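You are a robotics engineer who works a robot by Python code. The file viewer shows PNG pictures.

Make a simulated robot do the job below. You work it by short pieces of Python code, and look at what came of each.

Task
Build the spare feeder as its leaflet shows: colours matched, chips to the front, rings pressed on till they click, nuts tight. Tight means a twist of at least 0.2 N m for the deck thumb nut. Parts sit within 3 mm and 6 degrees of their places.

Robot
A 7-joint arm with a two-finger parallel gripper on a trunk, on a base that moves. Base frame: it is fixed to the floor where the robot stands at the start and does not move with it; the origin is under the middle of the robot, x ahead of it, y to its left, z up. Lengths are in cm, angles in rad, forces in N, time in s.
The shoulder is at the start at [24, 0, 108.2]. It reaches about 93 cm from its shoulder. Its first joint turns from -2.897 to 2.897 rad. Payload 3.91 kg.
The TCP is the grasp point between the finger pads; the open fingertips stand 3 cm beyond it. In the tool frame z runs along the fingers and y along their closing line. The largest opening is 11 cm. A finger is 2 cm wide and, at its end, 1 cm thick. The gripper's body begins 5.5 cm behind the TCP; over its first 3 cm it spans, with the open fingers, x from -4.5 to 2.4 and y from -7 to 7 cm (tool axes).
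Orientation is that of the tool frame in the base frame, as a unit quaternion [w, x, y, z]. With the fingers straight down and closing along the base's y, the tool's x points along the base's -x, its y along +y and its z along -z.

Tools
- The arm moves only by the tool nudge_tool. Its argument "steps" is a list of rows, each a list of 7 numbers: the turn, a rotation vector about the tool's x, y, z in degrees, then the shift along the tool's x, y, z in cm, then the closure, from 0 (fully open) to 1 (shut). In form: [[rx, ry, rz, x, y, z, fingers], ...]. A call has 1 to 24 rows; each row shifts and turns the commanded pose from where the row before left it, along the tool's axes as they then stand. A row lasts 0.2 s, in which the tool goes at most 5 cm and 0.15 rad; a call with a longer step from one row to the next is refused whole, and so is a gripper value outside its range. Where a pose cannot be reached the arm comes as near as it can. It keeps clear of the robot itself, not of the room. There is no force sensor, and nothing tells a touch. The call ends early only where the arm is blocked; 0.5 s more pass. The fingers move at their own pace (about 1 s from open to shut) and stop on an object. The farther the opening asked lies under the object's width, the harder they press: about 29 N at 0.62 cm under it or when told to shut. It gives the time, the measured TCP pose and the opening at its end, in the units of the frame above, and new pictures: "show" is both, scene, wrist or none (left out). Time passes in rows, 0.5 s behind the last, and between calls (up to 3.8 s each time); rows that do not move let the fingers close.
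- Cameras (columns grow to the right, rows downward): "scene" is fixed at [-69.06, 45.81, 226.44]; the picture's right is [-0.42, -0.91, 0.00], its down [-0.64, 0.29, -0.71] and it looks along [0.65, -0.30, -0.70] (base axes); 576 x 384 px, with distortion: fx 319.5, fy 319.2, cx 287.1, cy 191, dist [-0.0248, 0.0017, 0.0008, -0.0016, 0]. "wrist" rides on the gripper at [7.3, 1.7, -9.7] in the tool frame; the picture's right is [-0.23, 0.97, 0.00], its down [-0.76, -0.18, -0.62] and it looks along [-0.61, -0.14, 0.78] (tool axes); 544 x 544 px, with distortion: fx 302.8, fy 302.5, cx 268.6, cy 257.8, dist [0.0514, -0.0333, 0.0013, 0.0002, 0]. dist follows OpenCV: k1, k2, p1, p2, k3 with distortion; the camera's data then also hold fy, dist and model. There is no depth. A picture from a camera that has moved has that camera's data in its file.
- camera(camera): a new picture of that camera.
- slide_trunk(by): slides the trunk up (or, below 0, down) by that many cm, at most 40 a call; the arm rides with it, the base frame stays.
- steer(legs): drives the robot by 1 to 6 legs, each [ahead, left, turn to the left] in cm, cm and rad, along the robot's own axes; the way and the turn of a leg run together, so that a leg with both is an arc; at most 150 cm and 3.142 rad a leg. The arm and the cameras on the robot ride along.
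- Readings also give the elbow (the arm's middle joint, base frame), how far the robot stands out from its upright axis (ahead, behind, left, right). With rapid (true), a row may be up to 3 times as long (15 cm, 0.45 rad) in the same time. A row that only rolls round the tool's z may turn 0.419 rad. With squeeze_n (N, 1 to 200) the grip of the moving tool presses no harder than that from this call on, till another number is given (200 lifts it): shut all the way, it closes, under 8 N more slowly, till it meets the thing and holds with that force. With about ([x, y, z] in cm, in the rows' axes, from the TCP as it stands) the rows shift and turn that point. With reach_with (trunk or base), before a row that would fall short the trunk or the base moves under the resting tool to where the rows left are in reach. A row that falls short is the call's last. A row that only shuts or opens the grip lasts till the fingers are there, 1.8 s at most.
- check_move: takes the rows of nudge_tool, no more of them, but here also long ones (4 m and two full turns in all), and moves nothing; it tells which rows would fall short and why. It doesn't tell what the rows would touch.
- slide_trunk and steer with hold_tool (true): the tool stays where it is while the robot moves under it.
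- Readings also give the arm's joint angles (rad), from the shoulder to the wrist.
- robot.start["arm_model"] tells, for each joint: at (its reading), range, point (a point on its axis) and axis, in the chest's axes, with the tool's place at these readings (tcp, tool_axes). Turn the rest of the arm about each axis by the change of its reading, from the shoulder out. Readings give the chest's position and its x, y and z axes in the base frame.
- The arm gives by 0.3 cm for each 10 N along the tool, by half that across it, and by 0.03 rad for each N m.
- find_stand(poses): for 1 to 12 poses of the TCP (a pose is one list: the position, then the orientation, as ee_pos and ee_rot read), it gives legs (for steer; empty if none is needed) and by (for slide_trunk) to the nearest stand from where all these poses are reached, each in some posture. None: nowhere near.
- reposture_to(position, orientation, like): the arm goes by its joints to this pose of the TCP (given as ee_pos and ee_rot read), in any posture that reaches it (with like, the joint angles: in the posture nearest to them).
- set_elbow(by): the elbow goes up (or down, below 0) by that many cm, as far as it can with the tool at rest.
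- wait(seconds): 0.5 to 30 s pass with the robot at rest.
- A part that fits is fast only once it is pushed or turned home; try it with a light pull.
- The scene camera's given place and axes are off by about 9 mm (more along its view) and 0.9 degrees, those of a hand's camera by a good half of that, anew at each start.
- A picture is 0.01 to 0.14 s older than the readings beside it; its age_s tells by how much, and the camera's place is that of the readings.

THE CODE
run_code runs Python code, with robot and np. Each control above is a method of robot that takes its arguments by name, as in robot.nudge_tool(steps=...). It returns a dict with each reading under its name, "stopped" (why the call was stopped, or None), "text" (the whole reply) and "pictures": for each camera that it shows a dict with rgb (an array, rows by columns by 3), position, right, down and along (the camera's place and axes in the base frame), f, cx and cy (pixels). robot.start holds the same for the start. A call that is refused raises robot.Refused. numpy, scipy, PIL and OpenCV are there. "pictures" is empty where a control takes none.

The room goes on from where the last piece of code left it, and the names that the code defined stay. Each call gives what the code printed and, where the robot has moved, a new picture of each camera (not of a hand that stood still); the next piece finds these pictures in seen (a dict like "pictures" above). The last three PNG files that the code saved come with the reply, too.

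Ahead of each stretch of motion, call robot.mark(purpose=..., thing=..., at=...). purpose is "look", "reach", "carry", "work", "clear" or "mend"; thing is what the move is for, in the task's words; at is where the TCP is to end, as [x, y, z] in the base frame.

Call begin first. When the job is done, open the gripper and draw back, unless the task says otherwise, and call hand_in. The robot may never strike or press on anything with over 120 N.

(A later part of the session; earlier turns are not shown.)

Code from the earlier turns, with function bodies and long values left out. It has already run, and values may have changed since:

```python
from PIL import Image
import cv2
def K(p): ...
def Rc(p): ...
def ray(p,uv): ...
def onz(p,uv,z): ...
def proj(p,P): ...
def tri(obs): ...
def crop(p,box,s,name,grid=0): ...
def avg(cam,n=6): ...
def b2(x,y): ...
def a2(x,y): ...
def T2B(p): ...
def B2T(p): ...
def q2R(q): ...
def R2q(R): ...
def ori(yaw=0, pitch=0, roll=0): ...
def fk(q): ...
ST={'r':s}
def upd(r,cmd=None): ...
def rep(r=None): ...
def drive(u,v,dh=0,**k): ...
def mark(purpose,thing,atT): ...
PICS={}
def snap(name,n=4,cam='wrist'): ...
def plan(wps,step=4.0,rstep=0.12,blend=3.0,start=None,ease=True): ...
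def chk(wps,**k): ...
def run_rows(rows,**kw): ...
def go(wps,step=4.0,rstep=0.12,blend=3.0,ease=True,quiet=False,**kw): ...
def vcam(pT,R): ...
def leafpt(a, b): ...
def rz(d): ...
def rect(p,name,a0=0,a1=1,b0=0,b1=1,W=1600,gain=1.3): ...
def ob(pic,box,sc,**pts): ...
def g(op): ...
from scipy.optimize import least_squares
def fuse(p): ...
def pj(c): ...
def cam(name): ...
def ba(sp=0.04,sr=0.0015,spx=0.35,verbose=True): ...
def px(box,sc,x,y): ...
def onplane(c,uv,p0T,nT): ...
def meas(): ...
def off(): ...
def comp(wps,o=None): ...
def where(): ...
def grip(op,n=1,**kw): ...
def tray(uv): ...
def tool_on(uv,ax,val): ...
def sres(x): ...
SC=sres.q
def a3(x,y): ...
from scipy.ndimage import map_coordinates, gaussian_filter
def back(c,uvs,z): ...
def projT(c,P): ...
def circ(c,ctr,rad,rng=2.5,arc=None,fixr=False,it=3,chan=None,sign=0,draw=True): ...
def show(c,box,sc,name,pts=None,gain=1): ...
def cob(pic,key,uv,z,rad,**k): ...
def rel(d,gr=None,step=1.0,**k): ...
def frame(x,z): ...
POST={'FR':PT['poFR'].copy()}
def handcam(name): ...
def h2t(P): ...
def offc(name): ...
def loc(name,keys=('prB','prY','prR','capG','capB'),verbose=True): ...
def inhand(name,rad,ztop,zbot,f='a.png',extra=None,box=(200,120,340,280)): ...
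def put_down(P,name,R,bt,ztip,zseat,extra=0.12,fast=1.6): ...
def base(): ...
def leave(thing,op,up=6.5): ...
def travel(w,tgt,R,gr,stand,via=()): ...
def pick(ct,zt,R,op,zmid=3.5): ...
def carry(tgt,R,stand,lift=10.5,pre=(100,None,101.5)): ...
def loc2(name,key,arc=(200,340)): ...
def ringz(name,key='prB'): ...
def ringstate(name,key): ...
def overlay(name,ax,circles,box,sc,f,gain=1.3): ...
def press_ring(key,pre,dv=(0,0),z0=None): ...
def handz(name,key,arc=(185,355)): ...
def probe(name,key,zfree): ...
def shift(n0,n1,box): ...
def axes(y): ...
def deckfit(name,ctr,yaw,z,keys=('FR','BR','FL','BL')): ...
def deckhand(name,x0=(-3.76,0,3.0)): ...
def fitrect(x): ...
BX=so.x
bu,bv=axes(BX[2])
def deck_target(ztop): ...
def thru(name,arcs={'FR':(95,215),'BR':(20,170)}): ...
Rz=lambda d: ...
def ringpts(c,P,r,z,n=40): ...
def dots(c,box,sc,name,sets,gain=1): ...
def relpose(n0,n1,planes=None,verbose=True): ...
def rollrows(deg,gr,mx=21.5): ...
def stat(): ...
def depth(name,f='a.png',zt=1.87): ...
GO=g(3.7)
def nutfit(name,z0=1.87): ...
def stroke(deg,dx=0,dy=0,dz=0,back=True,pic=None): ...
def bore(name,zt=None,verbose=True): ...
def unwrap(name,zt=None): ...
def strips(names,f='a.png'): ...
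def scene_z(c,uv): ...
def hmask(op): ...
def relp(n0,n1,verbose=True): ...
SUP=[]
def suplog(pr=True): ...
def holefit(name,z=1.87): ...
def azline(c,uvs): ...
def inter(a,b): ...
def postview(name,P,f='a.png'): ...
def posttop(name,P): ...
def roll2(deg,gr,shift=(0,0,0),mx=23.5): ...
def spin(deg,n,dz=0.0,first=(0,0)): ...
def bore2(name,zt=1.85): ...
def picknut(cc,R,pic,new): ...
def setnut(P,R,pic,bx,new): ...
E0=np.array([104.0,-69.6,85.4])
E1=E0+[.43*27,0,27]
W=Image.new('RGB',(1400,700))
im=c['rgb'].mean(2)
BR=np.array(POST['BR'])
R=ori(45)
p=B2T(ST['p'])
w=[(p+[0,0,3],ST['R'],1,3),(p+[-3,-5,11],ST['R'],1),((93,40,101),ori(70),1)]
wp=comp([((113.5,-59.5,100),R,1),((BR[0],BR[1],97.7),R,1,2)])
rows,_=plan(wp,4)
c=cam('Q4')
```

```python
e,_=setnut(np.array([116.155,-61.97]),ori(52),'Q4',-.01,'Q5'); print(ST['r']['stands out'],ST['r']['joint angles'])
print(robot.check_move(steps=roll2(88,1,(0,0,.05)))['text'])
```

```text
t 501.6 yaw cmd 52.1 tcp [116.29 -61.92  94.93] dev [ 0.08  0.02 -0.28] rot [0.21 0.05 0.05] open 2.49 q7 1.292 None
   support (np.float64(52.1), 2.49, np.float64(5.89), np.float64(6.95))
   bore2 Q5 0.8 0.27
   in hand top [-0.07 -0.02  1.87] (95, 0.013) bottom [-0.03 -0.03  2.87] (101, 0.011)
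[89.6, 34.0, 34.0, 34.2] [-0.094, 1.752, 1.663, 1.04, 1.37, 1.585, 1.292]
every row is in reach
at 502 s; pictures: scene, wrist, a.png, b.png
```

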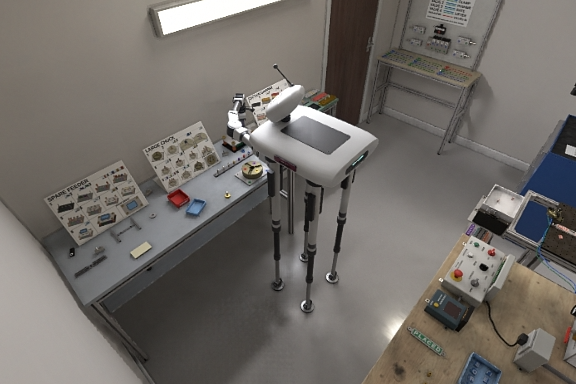

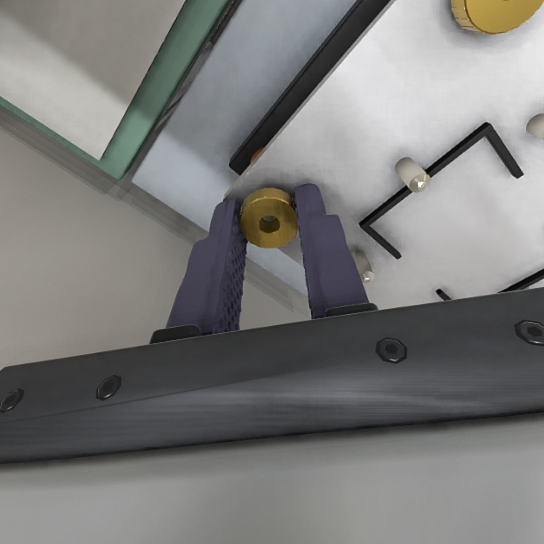

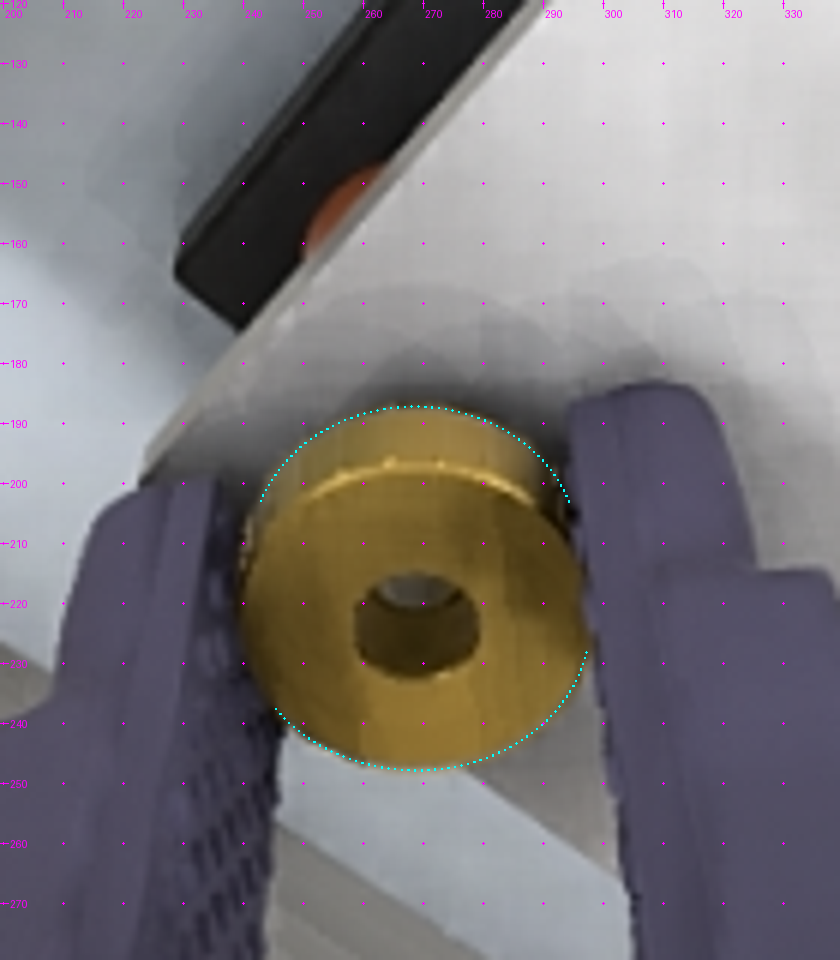

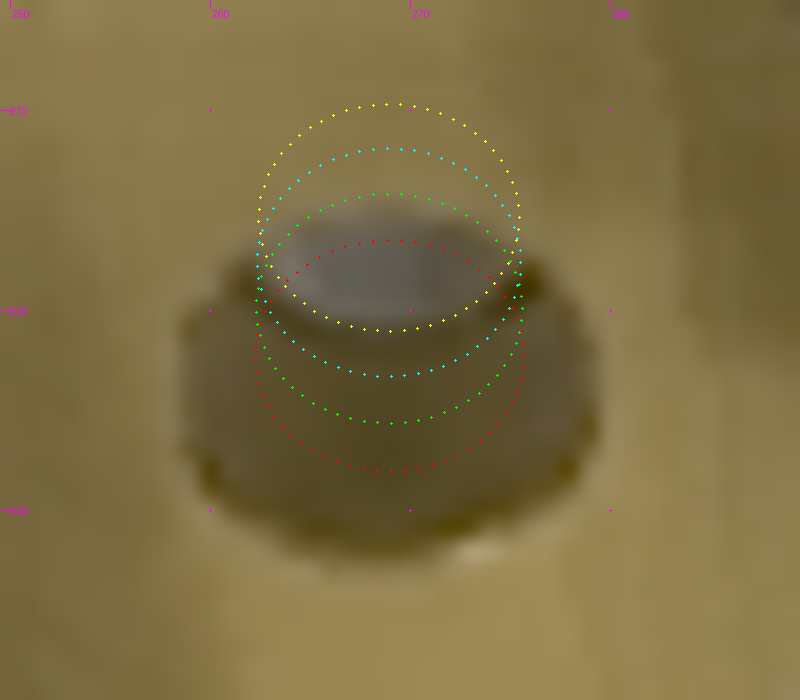

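```python
mark('work','deck thumb nut',(BR[0],BR[1],94.65))
r=run_rows([[0,0,0,0,0,.15,1]]+roll2(88,1,(0,0,.05))+[[0,0,0,0,0,0,GO]]+roll2(-88,GO)); stat(); snap('Q6',8)
x=relp('Q5','Q6'); zt=1.85+x[2]+.03; print(zt); t=holefit('Q6',zt); bore2('Q6',zt); depth('Q6','a.png',zt); strips(['Q5','Q6'],'b.png')
```

```text
t 504.6 yaw cmd 52.1 tcp [116.25 -61.98  94.89] dev [ 0.04 -0.03 -0.12] rot [0.05 0.2  0.12] open 3.69 q7 1.292 None
Q5 Q6 shift [-0.025 -0.083 -0.065] turn [-0.15   0.158  0.155] 45 0.19
1.8149093709950104
   hole (tool) [-0.109  0.024  1.815] 0.461 (113, 0.013)
   bore2 Q6 0.77 0.2
at 505 s; pictures: scene, wrist, a.png, b.png
```

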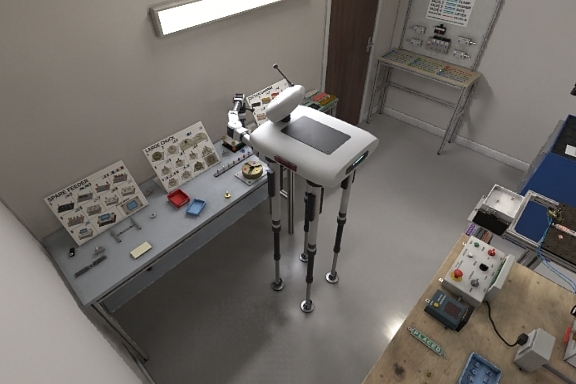

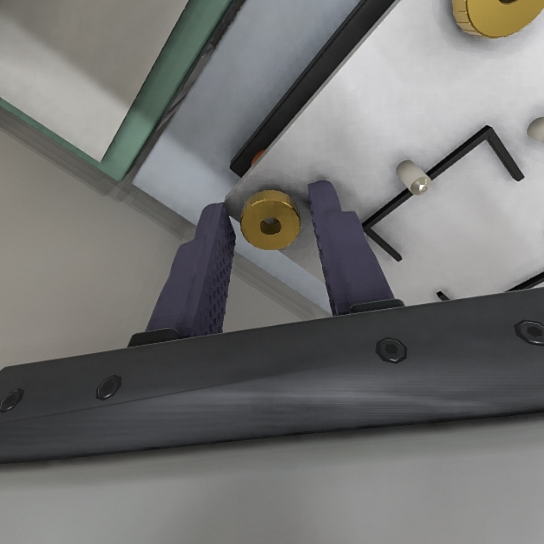

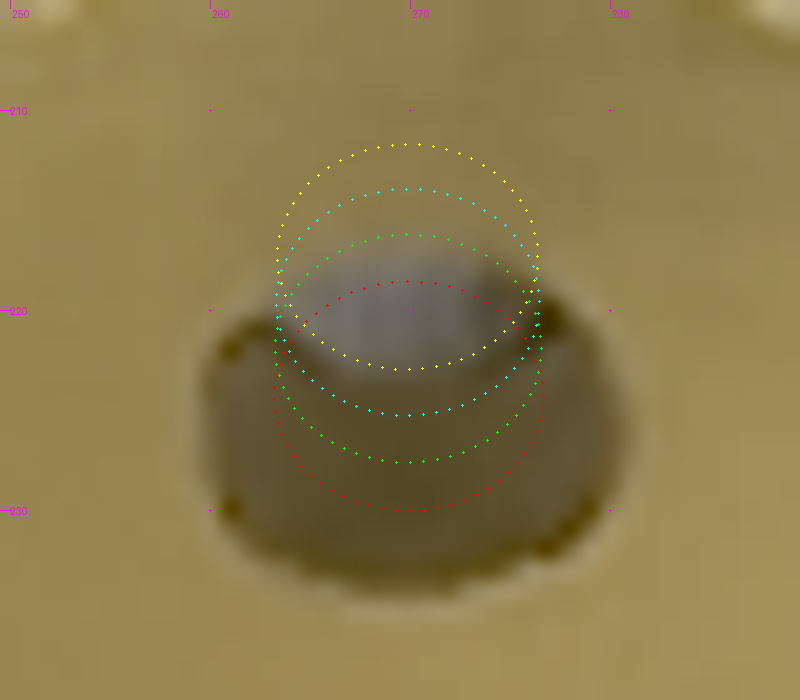

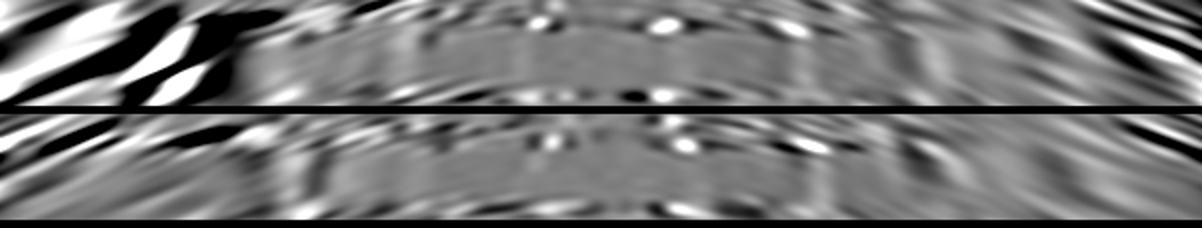

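```python
r=spin(88,8,dz=.024,first=(-.06,.02)); snap('Q7',8); x=relp('Q6','Q7'); zt=zt+x[2]+.244; print(zt); t=holefit('Q7',zt); bore2('Q7',zt); depth('Q7','a.png',zt); print(r['joint angles'],B2T(r['elbow']),r['stands out'])
```

```text
t 534.1 yaw cmd 52.1 tcp [116.23 -61.95  94.69] dev [-0.   -0.07 -0.13] rot [0.04 0.06 0.07] open 3.74 q7 1.292 None
Q6 Q7 shift [ 0.005  0.004 -0.224] turn [-0.111  0.043 -0.06 ] 42 0.2
1.8345707545156245
   hole (tool) [-0.103  0.014  1.835] 0.458 (120, 0.006)
   bore2 Q7 0.54 0.25
[-0.096, 1.738, 1.646, 1.042, 1.388, 1.59, 1.292] [ 92.03274696 -35.10864405 114.13      ] [89.6, 34.0, 34.0, 34.2]
at 534 s; pictures: scene, wrist, a.png
```

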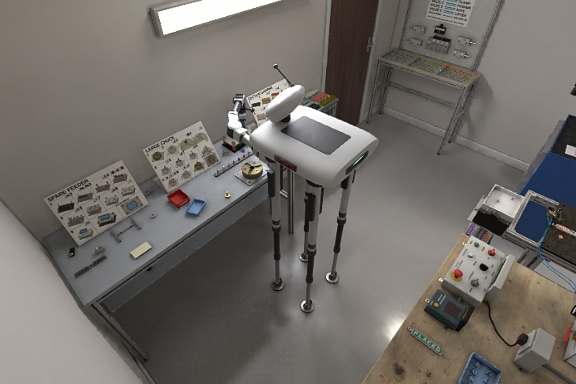

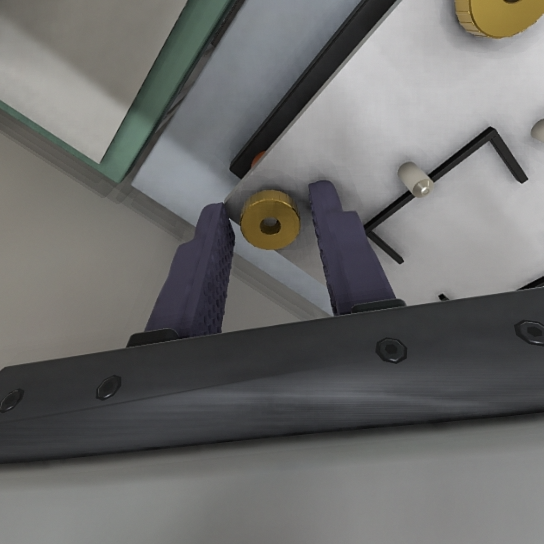

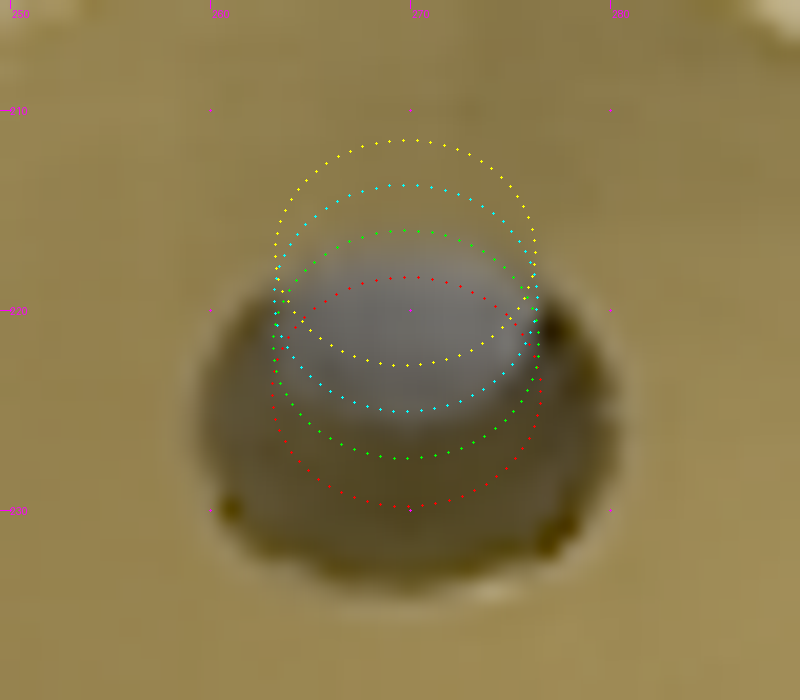

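```python
r=spin(88,8,dz=.018,first=(-.03,.0)); snap('Q8',8); x=relp('Q7','Q8'); zt=zt+x[2]+.244; print(zt); t=holefit('Q8',zt); bore2('Q8',zt)
r=run_rows([[0,0,0,0,0,0,1]]+roll2(80,1)); stat(); snap('Q9',10); bore2('Q9',zt)
r=run_rows([[0,0,1.25,0,0,0,1]]*6); stat(); snap('Q10',10); bore2('Q10',zt); strips(['Q8','Q9','Q10']); depth('Q10','b.png',zt)
```

```text
t 563.3 yaw cmd 52.1 tcp [116.26 -61.95  94.46] dev [ 0.02 -0.08 -0.22] rot [ 0.08 -0.04  0.09] open 3.71 q7 1.286 None
Q7 Q8 shift [ 0.033  0.058 -0.189] turn [ 0.031 -0.182  0.032] 47 0.19
1.8894000195946616
   hole (tool) [-0.046  0.004  1.889] 0.457 (107, 0.01)
   bore2 Q8 0.3 0.37
t 565.4 yaw cmd -27.9 tcp [116.23 -62.04  94.48] dev [-0.01 -0.17 -0.19] rot [-0.15  0.13  0.46] open 2.49 q7 2.677 None
   bore2 Q9 0.29 0.31
t 566.9 yaw cmd -35.4 tcp [116.13 -62.06  94.45] dev [-0.11 -0.19 -0.23] rot [-0.23  0.2   0.34] open 2.5 q7 2.81 None
   bore2 Q10 0.29 0.35
at 567 s; pictures: scene, wrist, a.png, b.png
```

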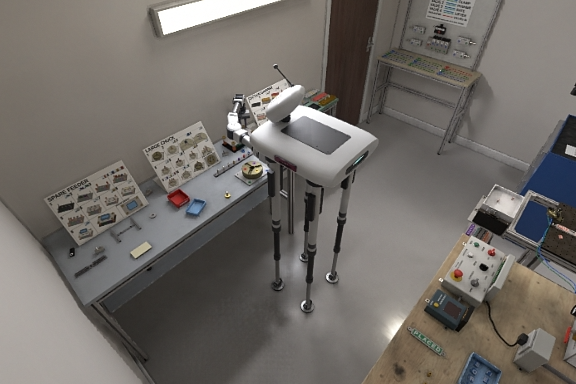

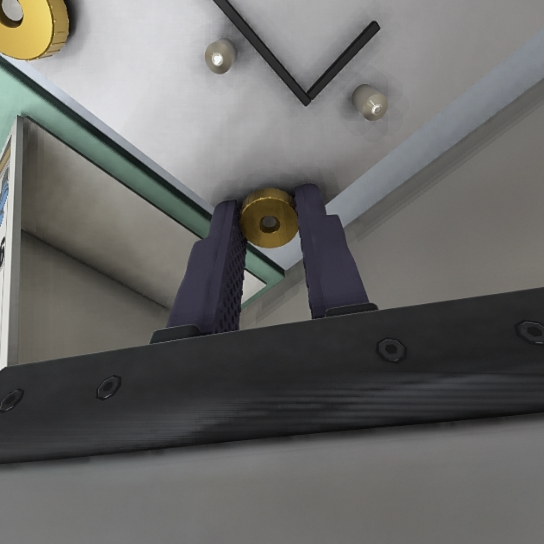

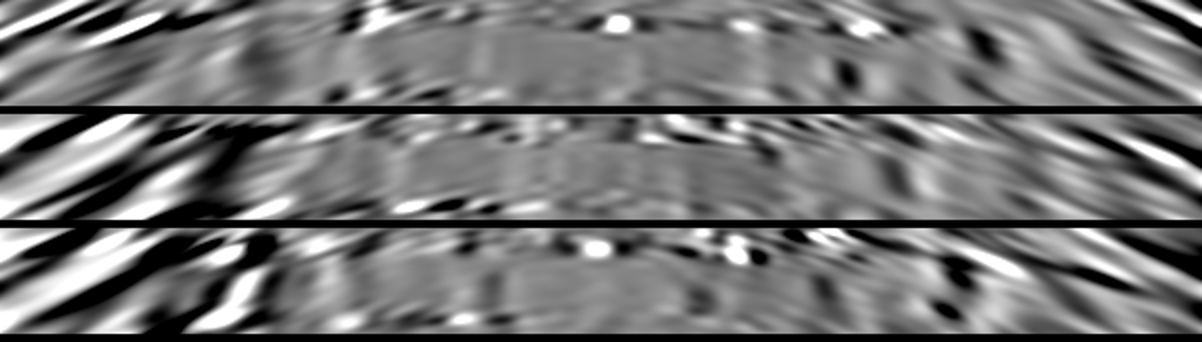

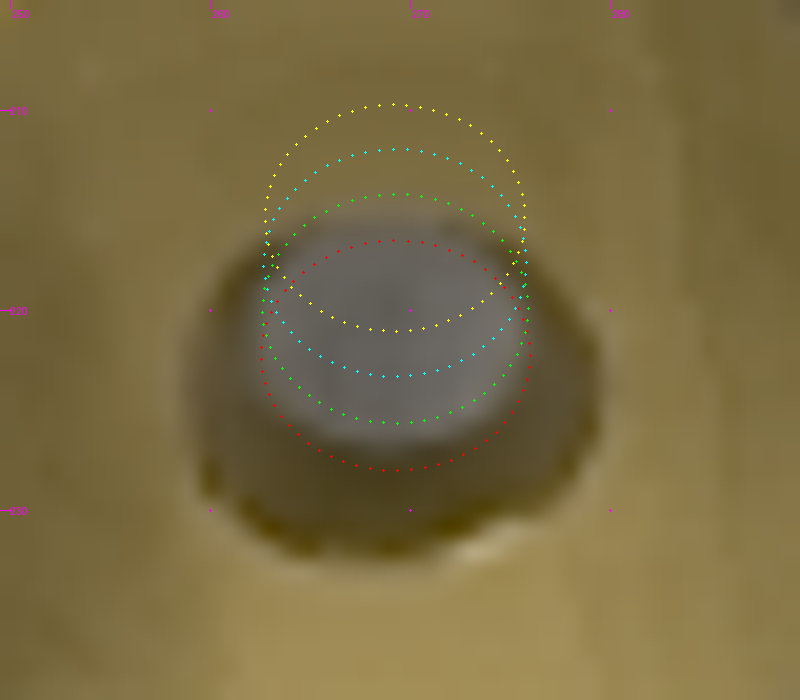

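```python
p=B2T(ST['p']); mark('clear','deck thumb nut',p+[0,0,5]); grip(4.0); stat(); snap('Q11',6); relp('Q10','Q11')
def views(P):
    L=[]
    for n in PICS:
        try: c=cam(n)
        except Exception: continue
        X=T2B(P)-c['position']
        if X@c['along']<3 or np.hypot(X@c['right'],X@c['down'])/(X@c['along'])>1.3: continue
        uv=projT(c,P)[0]
        if 3<uv[0]<540 and 3<uv[1]<355-0.14*uv[0]: L.append((n,round(float(np.linalg.norm(X))),tuple(int(a) for a in uv)))
    return L
print(views(np.array([79,46,86.])));print(views(np.array([80,10,87.])))
crop(PICS['K1'],(330,55,480,245),5,'a.png',20); crop(PICS['P2'],(20,0,270,150),4.5,'b.png',20); crop(PICS['P1'],(110,0,270,100),6,'c.png',20)
```

```text
grip 3.99 t 567.8
t 567.8 yaw cmd -35.4 tcp [116.23 -62.02  94.4 ] dev [-0.02 -0.15 -0.28] rot [-0.23  0.14 -0.15] open 3.99 q7 2.819 None
Q10 Q11 shift [ 0.025  0.018 -0.008] turn [ 0.157  0.1   -0.519] 53 0.16
[('V2', 32, (38, 8)), ('D4', 32, (81, 250)), ('I1', 26, (338, 256)), ('K1', 23, (419, 145))]
[('w1', 39, (99, 8)), ('V10', 28, (461, 76)), ('D4', 28, (532, 134))]
at 568 s; pictures: scene, wrist, a.png, b.png, c.png
```

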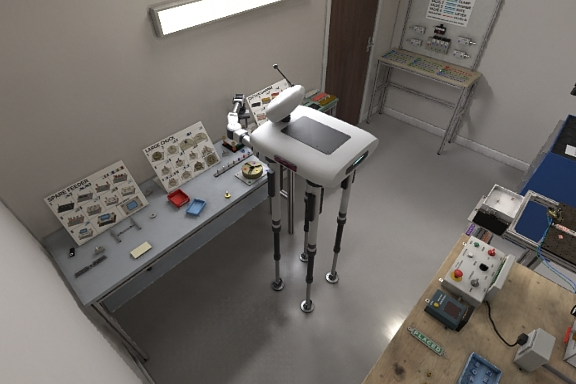

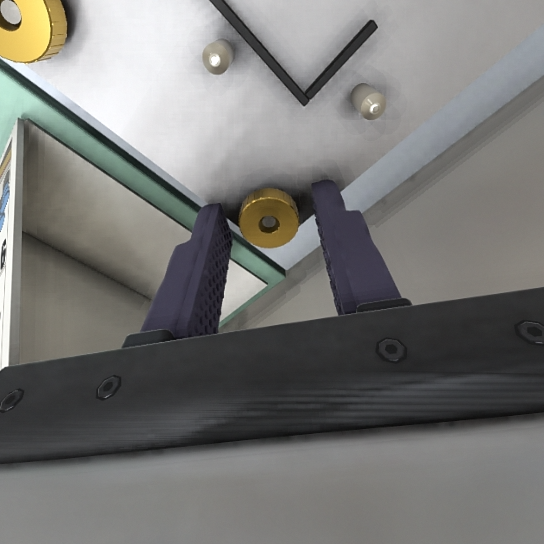

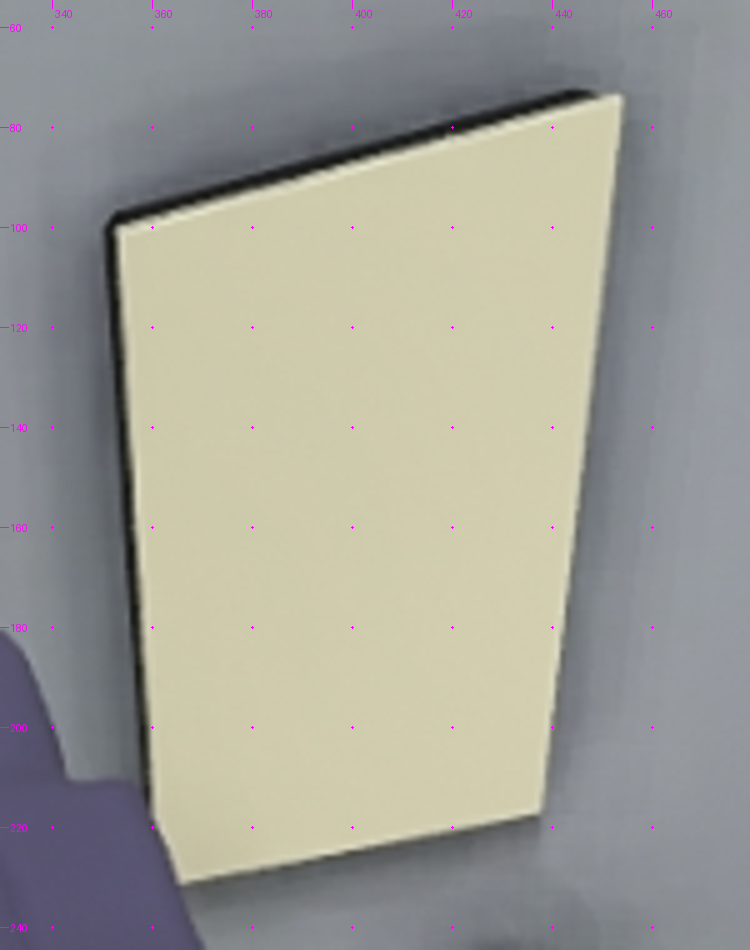

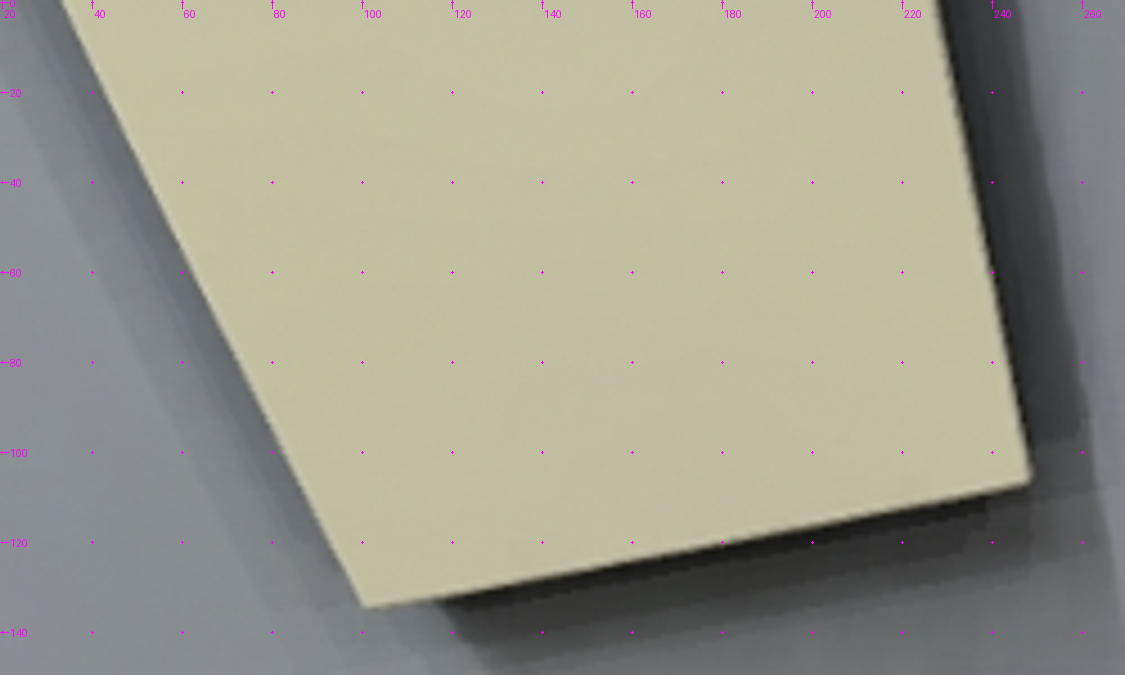

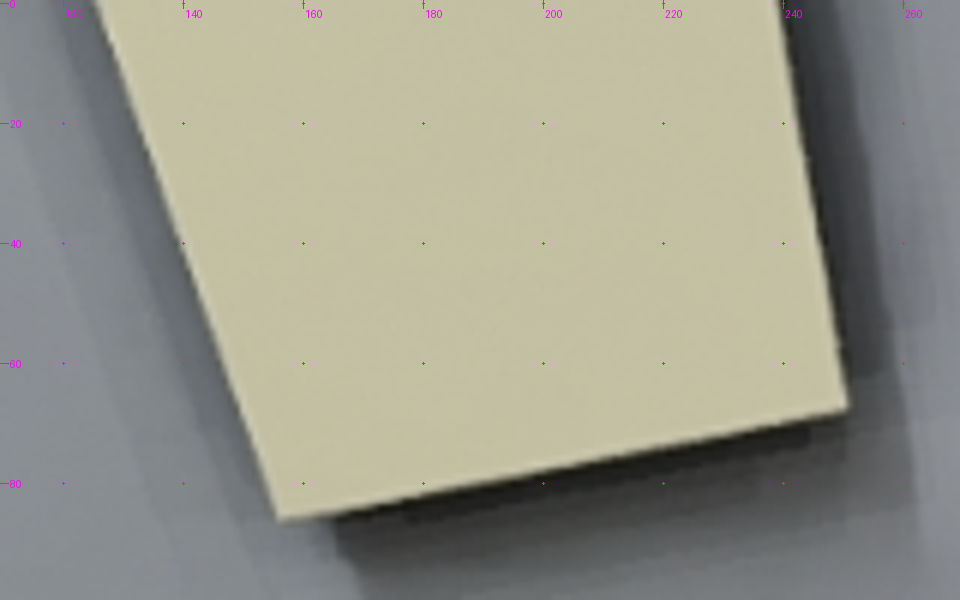

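```python
cs={'a':[('K1',(437.8,217.3)),('P2',(248.5,106.5)),('P1',(251,67.5))],'b':[('P2',(100,134.5)),('P1',(155.7,86)),('V2',(144.5,49))]}
for k,v in cs.items():
    X,res=tri([(cam(n),np.array(uv)) for n,uv in v]); print(k,B2T(X).round(2),res)
for z in (85.8,86.0,86.2): print(z,back(cam('K1'),[(454.3,73.6),(353.3,102),(437.8,217.3)],z).round(2).tolist(),back(cam('V2'),[(35,79),(144.5,49)],z).round(2).tolist())
print('bottom corners',back(cam('K1'),[(351,98),(446,72.3)],85).round(2))
crop(dict(rgb=PICS['w1']['rgb']*1.1),(0,0,260,160),4.5,'a.png',20); crop(PICS['D4'],(380,20,544,260),4,'b.png',20)
q=avg('scene',10); crop(dict(rgb=q['rgb']*1.3),(155,180,225,230),14,'c.png',10); print(views(np.array([83,6,87.])),views(np.array([77,14,87.])))
```

```text
a [77.48 51.9  86.09] [array([-0.2,  0.1]), array([-0.2,  0.4]), array([ 0.3, -0.4])]
b [83.07 51.82 85.97] [array([1.2, 0.5]), array([ 1. , -0.1]), array([0.1, 1.4])]
85.8 [[77.17, 42.38, 85.8], [82.82, 42.36, 85.8], [77.33, 52.11, 85.8]] [[82.9, 42.2, 85.8], [83.02, 51.81, 85.8]]
86.0 [[77.26, 42.33, 86.0], [82.86, 42.3, 86.0], [77.42, 51.96, 86.0]] [[82.86, 42.34, 86.0], [82.98, 51.88, 86.0]]
86.2 [[77.36, 42.28, 86.2], [82.9, 42.25, 86.2], [77.52, 51.81, 86.2]] [[82.82, 42.48, 86.2], [82.93, 51.95, 86.2]]
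bottom corners [[82.79 42.3  85.  ]
 [77.27 42.39 85.  ]]
[('w1', 40, (79, 58)), ('V7', 40, (448, 272)), ('V10', 26, (417, 20))] [('V10', 31, (497, 122)), ('D4', 28, (462, 188))]
at 568 s; pictures: a.png, b.png, c.png
```

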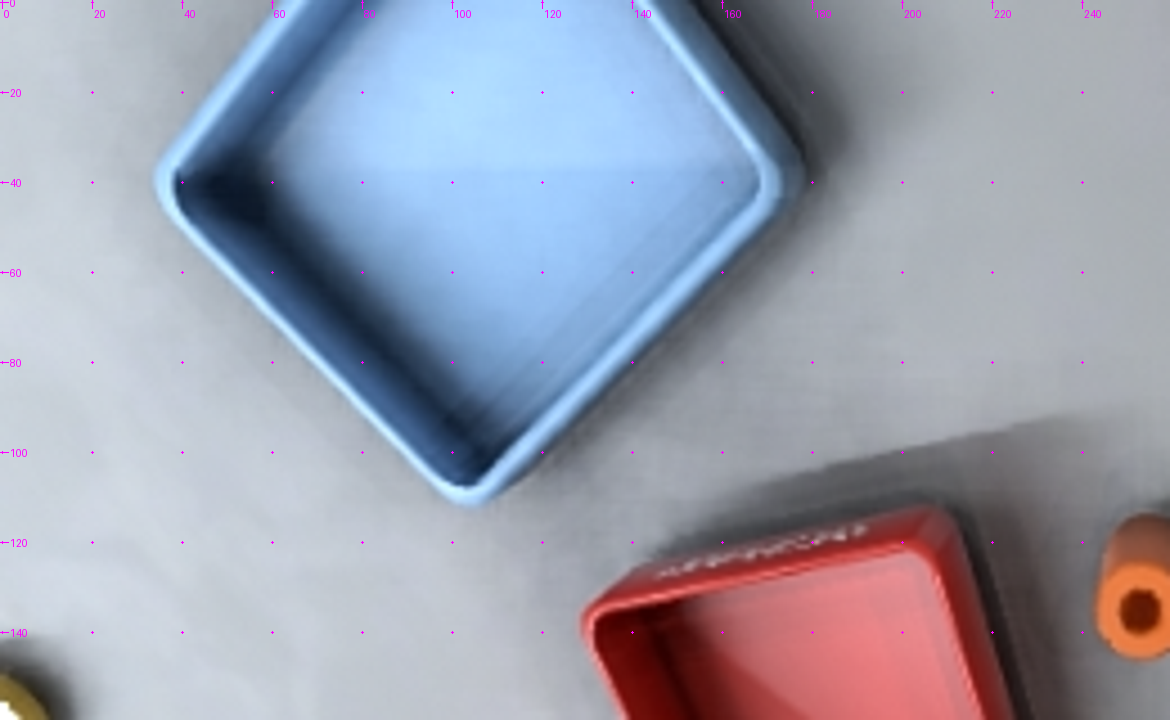

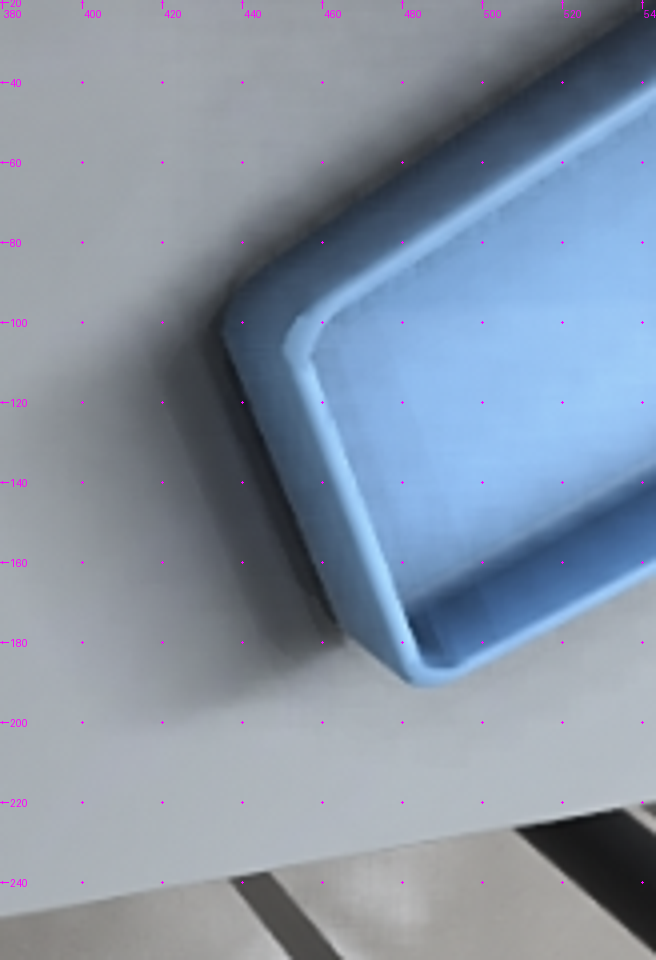

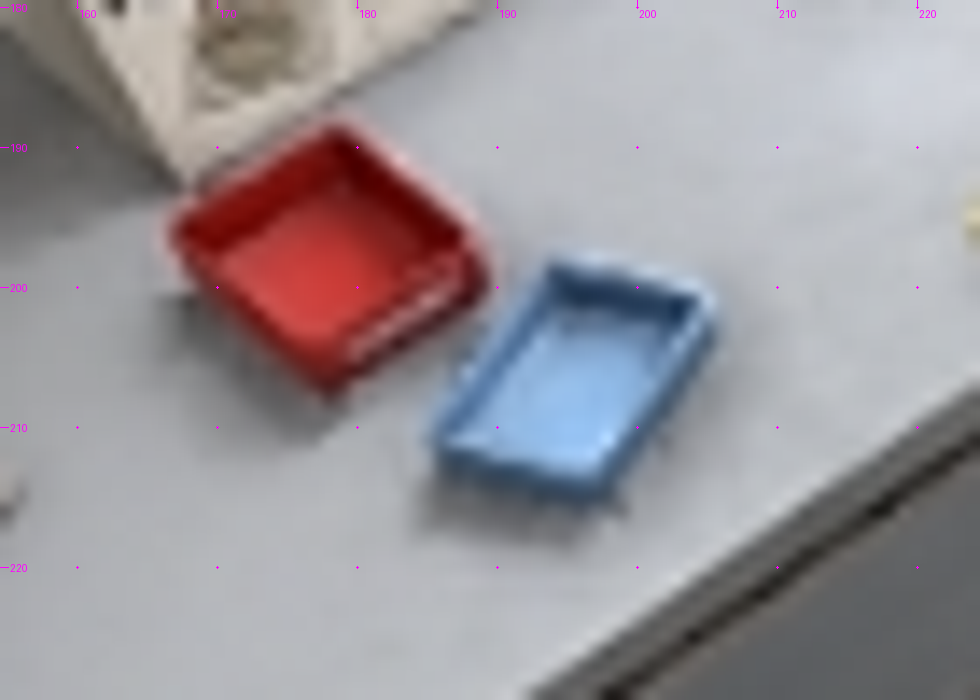

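```python
PADC=np.array([80.17,47.11]); R=ori(89.1); p=B2T(ST['p'])
w=[(p+[0,0,4.5],ST['R'],g(4.0),3),((108,-52,101),ori(-22),g(5)),((99,-40,101),ori(0),g(6)),((90,-10,100),ori(50),g(7.6))]
mark('reach','pad',(PADC[0],PADC[1],88.25))
r=travel(w,(PADC[0],PADC[1],96.5),R,g(7.6),(32.3,-10)); where(); snap('R1',6)
def edgepts(c,A,B,rng=4,n=30,chan=None,sign=0,trim=.08):
    """sub-pixel edge points near the projected 3D segment A-B"""
    img=gaussian_filter(c['rgb'].astype(float),(.5,.5,0))
    if chan is not None: img=(img@np.array(chan,float))[...,None]
    t=np.linspace(trim,1-trim,n)[:,None]; a=projT(c,A+(B-A)*t); b=projT(c,A+(B-A)*(t+.01)); d=b-a; nr=np.c_[d[:,1],-d[:,0]]; nr/=np.linalg.norm(nr,axis=1)[:,None]
    ss=np.arange(-rng-.5,rng+.51,.1); S=a[:,None]+nr[:,None]*ss[None,:,None]
    v=np.stack([map_coordinates(img[...,j],[S[...,1],S[...,0]],order=3,mode='nearest') for j in range(img.shape[2])],-1)
    dv=v[:,10:]-v[:,:-10]; gr=np.linalg.norm(dv,axis=-1) if not sign else np.maximum(sign*dv.sum(-1),0)
    j=gr.argmax(1); w_=gr.max(1); E=a+nr*ss[5:-5][j][:,None]
    ok=(j>0)&(j<gr.shape[1]-1)&(E.min(1)>2)&(E.max(1)<541)&(E[:,1]<362-.14*E[:,0])&(w_>3)
    return E[ok],w_[ok]
def rectfit(c,ctr,yaw,hw,hl,z,rng=5,chan=None,sign=0,mask=None,free=False,trim=.08):
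    """level rectangle: half width hw along the yaw axis, half length hl across; returns centre, yaw"""
    x=np.r_[ctr[:2],yaw,hw,hl]
    for it in range(3):
        a,b=axes(x[2]); C=np.r_[x[:2],z]; K_=[C+a*x[3]*s+b*x[4]*t for s,t in [(1,-1),(1,1),(-1,1),(-1,-1)]]; Q=[];EE=[]
        for i in range(4):
            E,w_=edgepts(c,K_[i],K_[(i+1)%4],max(rng*.55**it,1.5),chan=chan,sign=sign,trim=trim)
            if mask is not None and len(E): E=E[mask[E[:,1].round().astype(int),E[:,0].round().astype(int)]>0]
            Q.append(back(c,E,z) if len(E) else np.zeros((0,3))); EE.append(E)
        def f(y):
            a,b=axes(y[2]); C=np.r_[y[:2],z]
            r_=np.r_[(Q[0]-C)@a-y[3],(Q[1]-C)@b-y[4],-(Q[2]-C)@a-y[3],-(Q[3]-C)@b-y[4]]/.02
            return np.r_[r_,(y[3:]-[hw,hl])*(2 if free else 2000),(y[:2]-ctr[:2])*.1]
        so=least_squares(f,x,loss='cauchy') if free else least_squares(lambda y:f(np.r_[y,hw,hl]),x[:3],loss='cauchy'); x=so.x if free else np.r_[so.x,hw,hl]
    print('   rect',x.round(3),[len(q) for q in Q],round(float(np.median(np.abs(so.fun)))*.02,3))
    return x,np.vstack([e for e in EE if len(e)])
def fmask(c):
    im=gaussian_filter(c['rgb'].astype(float),(1,1,0)); pur=(im[...,2]>im[...,1]*1.12)&(im[...,0]>im[...,1]*.98)
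    return 1-cv2.dilate(pur.astype(np.uint8),np.ones((7,7)))
c=cam('R1'); x,E=rectfit(c,PADC,-.9,2.8,4.8,86.0,rng=10,chan=(1,1,-2),mask=fmask(c),free=True); dots(c,(140,40,400,300),4,'a.png',[(E,(255,0,0))])
```

```text
t 572.8 tcpT [80.32 22.14 96.62] ypr [8.903e+01 3.000e-02 1.600e-01] open 7.58 stop None
   q [-1.806, 1.712, 1.518, 1.251, 1.452, 1.667, 2.133] elbowT [ 51.8   0.4 113.3] baseT [ 32.6 -34.7] 0.0 chest z 108.15
   err T [-0.13 -0.28  0.12] rot [ 0.04  0.16 -0.07]
t 575.4 tcpT [80.21 46.74 96.73] ypr [8.903e+01 3.000e-02 1.600e-01] open 7.58 stop None
   q [-1.806, 1.714, 1.518, 1.253, 1.452, 1.665, 2.133] elbowT [ 51.6  25.2 113.4] baseT [ 32.3 -10.2] -0.003 chest z 108.07
   fused [80.22 46.77 96.65] [8.906e+01 4.000e-02 1.900e-01]
   rect [80.227 47.12  -0.985  2.806  4.823] [30, 30, 30, 30] 0.003
at 575 s; pictures: scene, wrist, a.png
```

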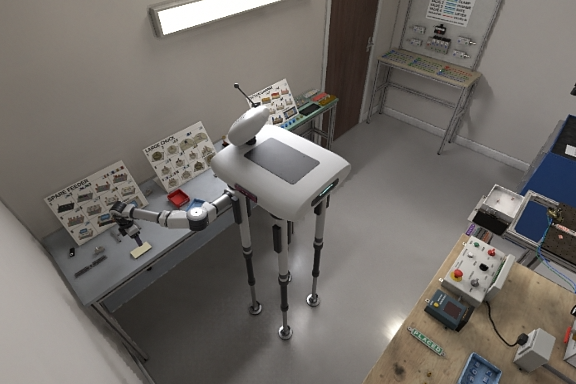

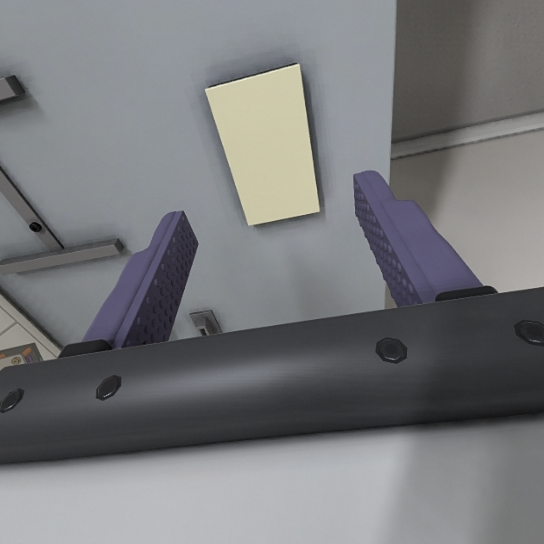

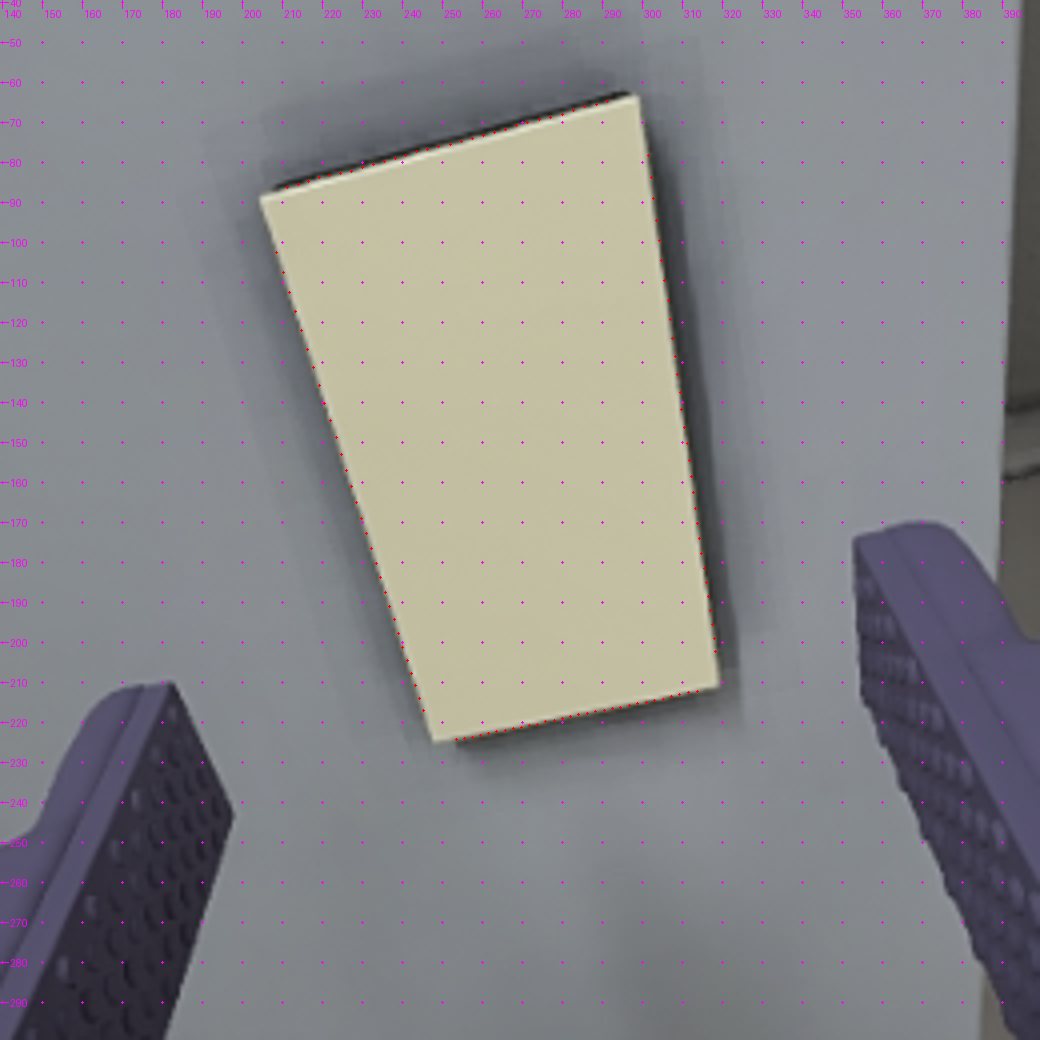

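```python
R=ori(89.0); cc=np.array([80.225,47.14])
r=go(comp([([cc[0],cc[1],90.2],R,g(7.2)),([cc[0],cc[1],88.17],R,g(7.0),1.0)],offc('R1')),step=2.5); e,_=where()
snap('R2',4); c=cam('R2'); x,E=rectfit(c,cc,-1,2.8,4.8,86.0,rng=6,chan=(1,1,-2),mask=fmask(c),free=True)
if not r['stopped'] and np.hypot(*(x[:2]-B2T(c['fe'])[:2]))<.35:
    grip(0,squeeze_n=18); snap('R3',6); h=handcam('R3'); zt=e[2]-86
    x,E=rectfit(h,np.zeros(2),90,2.8,4.8,-zt,rng=8,chan=(1,1,-2),mask=fmask(h),free=True); dots(h,(120,20,420,340),3.3,'a.png',[(E,(255,0,0))]); print(zt)
```

```text
t 577.1 tcpT [80.15 47.04 88.15] ypr [ 8.903e+01 -3.000e-02  2.500e-01] open 6.99 stop None
   q [-1.808, 1.606, 1.602, 1.269, 1.531, 1.555, 2.129] elbowT [ 51.3  25.4 109.2] baseT [ 32.3 -10.2] -0.003 chest z 107.96
   err T [-0.07 -0.07 -0.1 ] rot [-0.02  0.29  0.06]
   fused [80.14 47.12 88.13] [8.904e+01 3.000e-02 2.600e-01]
   rect [80.156 47.04  -1.069  2.805  4.832] [30, 30, 30, 30] 0.003
   grip 5.59 t 578.3
   rect [-7.8000e-02  1.2000e-02  9.0007e+01  2.8080e+00  4.8340e+00] [18, 30, 21, 30] 0.003
2.132298179425888
at 578 s; pictures: scene, wrist, a.png
```

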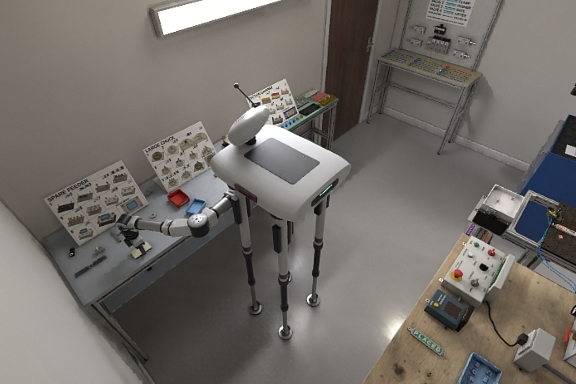

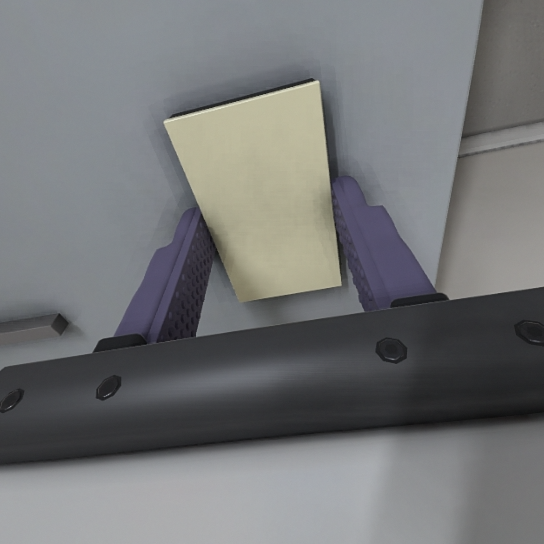

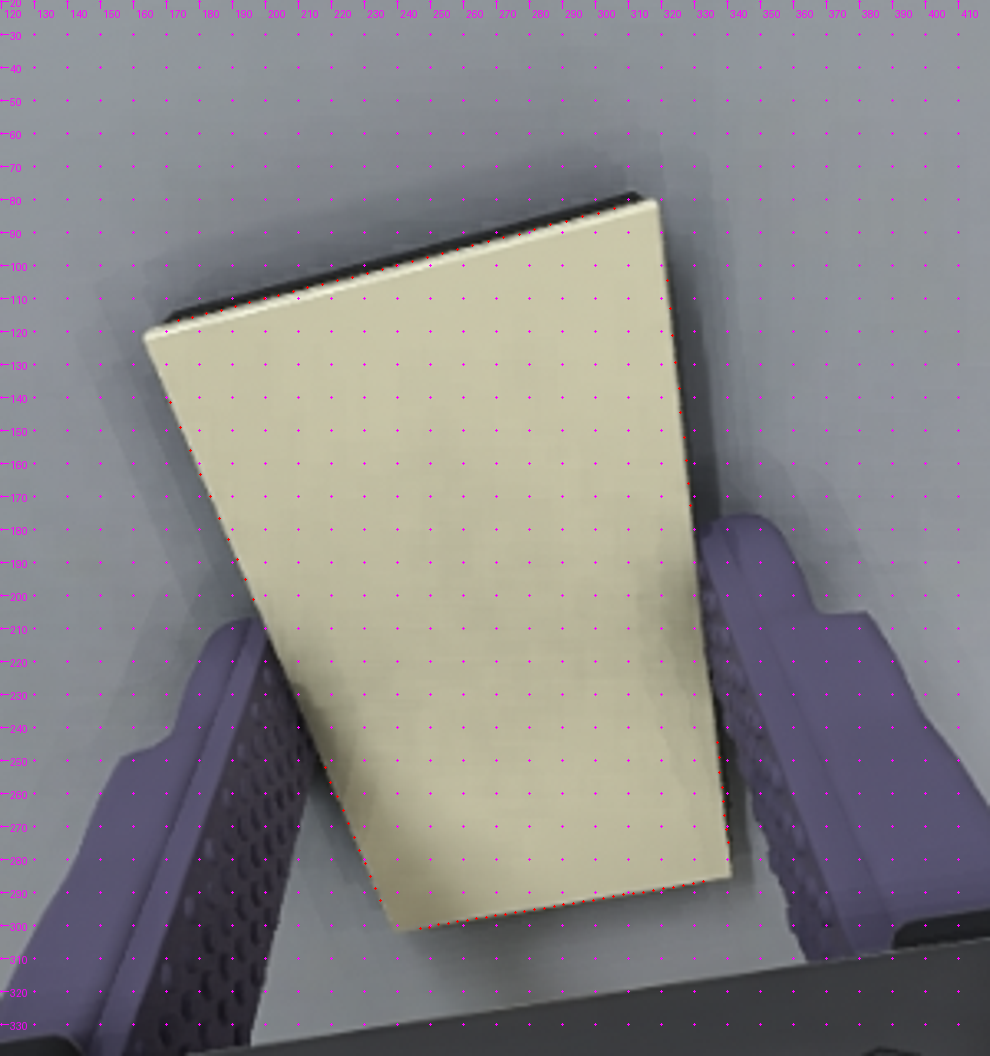

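```python
R=ori(88.1)
mark('carry','pad',(BX[0],BX[1],94.5))
p=B2T(ST['p']); w=[(p+[0,0,3],ST['R'],1,3),(p+[3,-6,11.5],ST['R'],1),((92,10,101),R,1)]
r=travel(w,(100,-50,101),R,1,(32.5,-24))
r=go(comp([((109.5,-52.3,100.3),R,1),((BX[0],BX[1],98.3),R,1,2)]),step=4); where()
snap('R4',8); h=handcam('R4'); x,E=rectfit(h,np.zeros(2),90,2.8,4.8,-zt,rng=6,chan=(1,1,-2),mask=fmask(h),free=True)
crop(PICS['R4'],(60,0,480,340),3,'a.png',20)
```

```text
t 583.1 tcpT [ 99.64 -36.12 100.82] ypr [ 8.821e+01 -1.600e-01  3.000e-02] open 5.59 stop None
   q [-0.363, 1.927, 1.532, 1.723, 1.213, 1.552, 0.239] elbowT [ 89.   -1.6 120.7] baseT [ 32.3 -10.2] -0.003 chest z 107.93
   err T [-0.12  0.05 -0.18] rot [-0.16  0.04  0.11]
t 584.7 tcpT [ 99.99 -49.99 100.68] ypr [ 8.827e+01 -1.600e-01  3.000e-02] open 5.59 stop None
   q [-0.363, 1.927, 1.532, 1.723, 1.213, 1.552, 0.239] elbowT [ 89.1 -15.2 120.8] baseT [ 32.7 -24.6] 0.005 chest z 108.03
t 586.2 tcpT [111.37 -52.68  98.31] ypr [ 8.827e+01 -2.500e-01 -3.000e-02] open 5.59 stop None
   q [-0.15, 1.836, 1.642, 1.246, 1.295, 1.587, 0.513] elbowT [ 91.8 -22.1 117.2] baseT [ 32.7 -24.5] 0.005 chest z 108.03
   err T [ 0.14 -0.01  0.08] rot [-0.19 -0.05  0.26]
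   fused [111.32 -52.67  98.34] [ 8.831e+01 -2.600e-01 -4.000e-02]
   rect [-8.6000e-02  1.0000e-02  9.0036e+01  2.8100e+00  4.8390e+00] [20, 30, 21, 30] 0.004
at 586 s; pictures: scene, wrist, a.png
```

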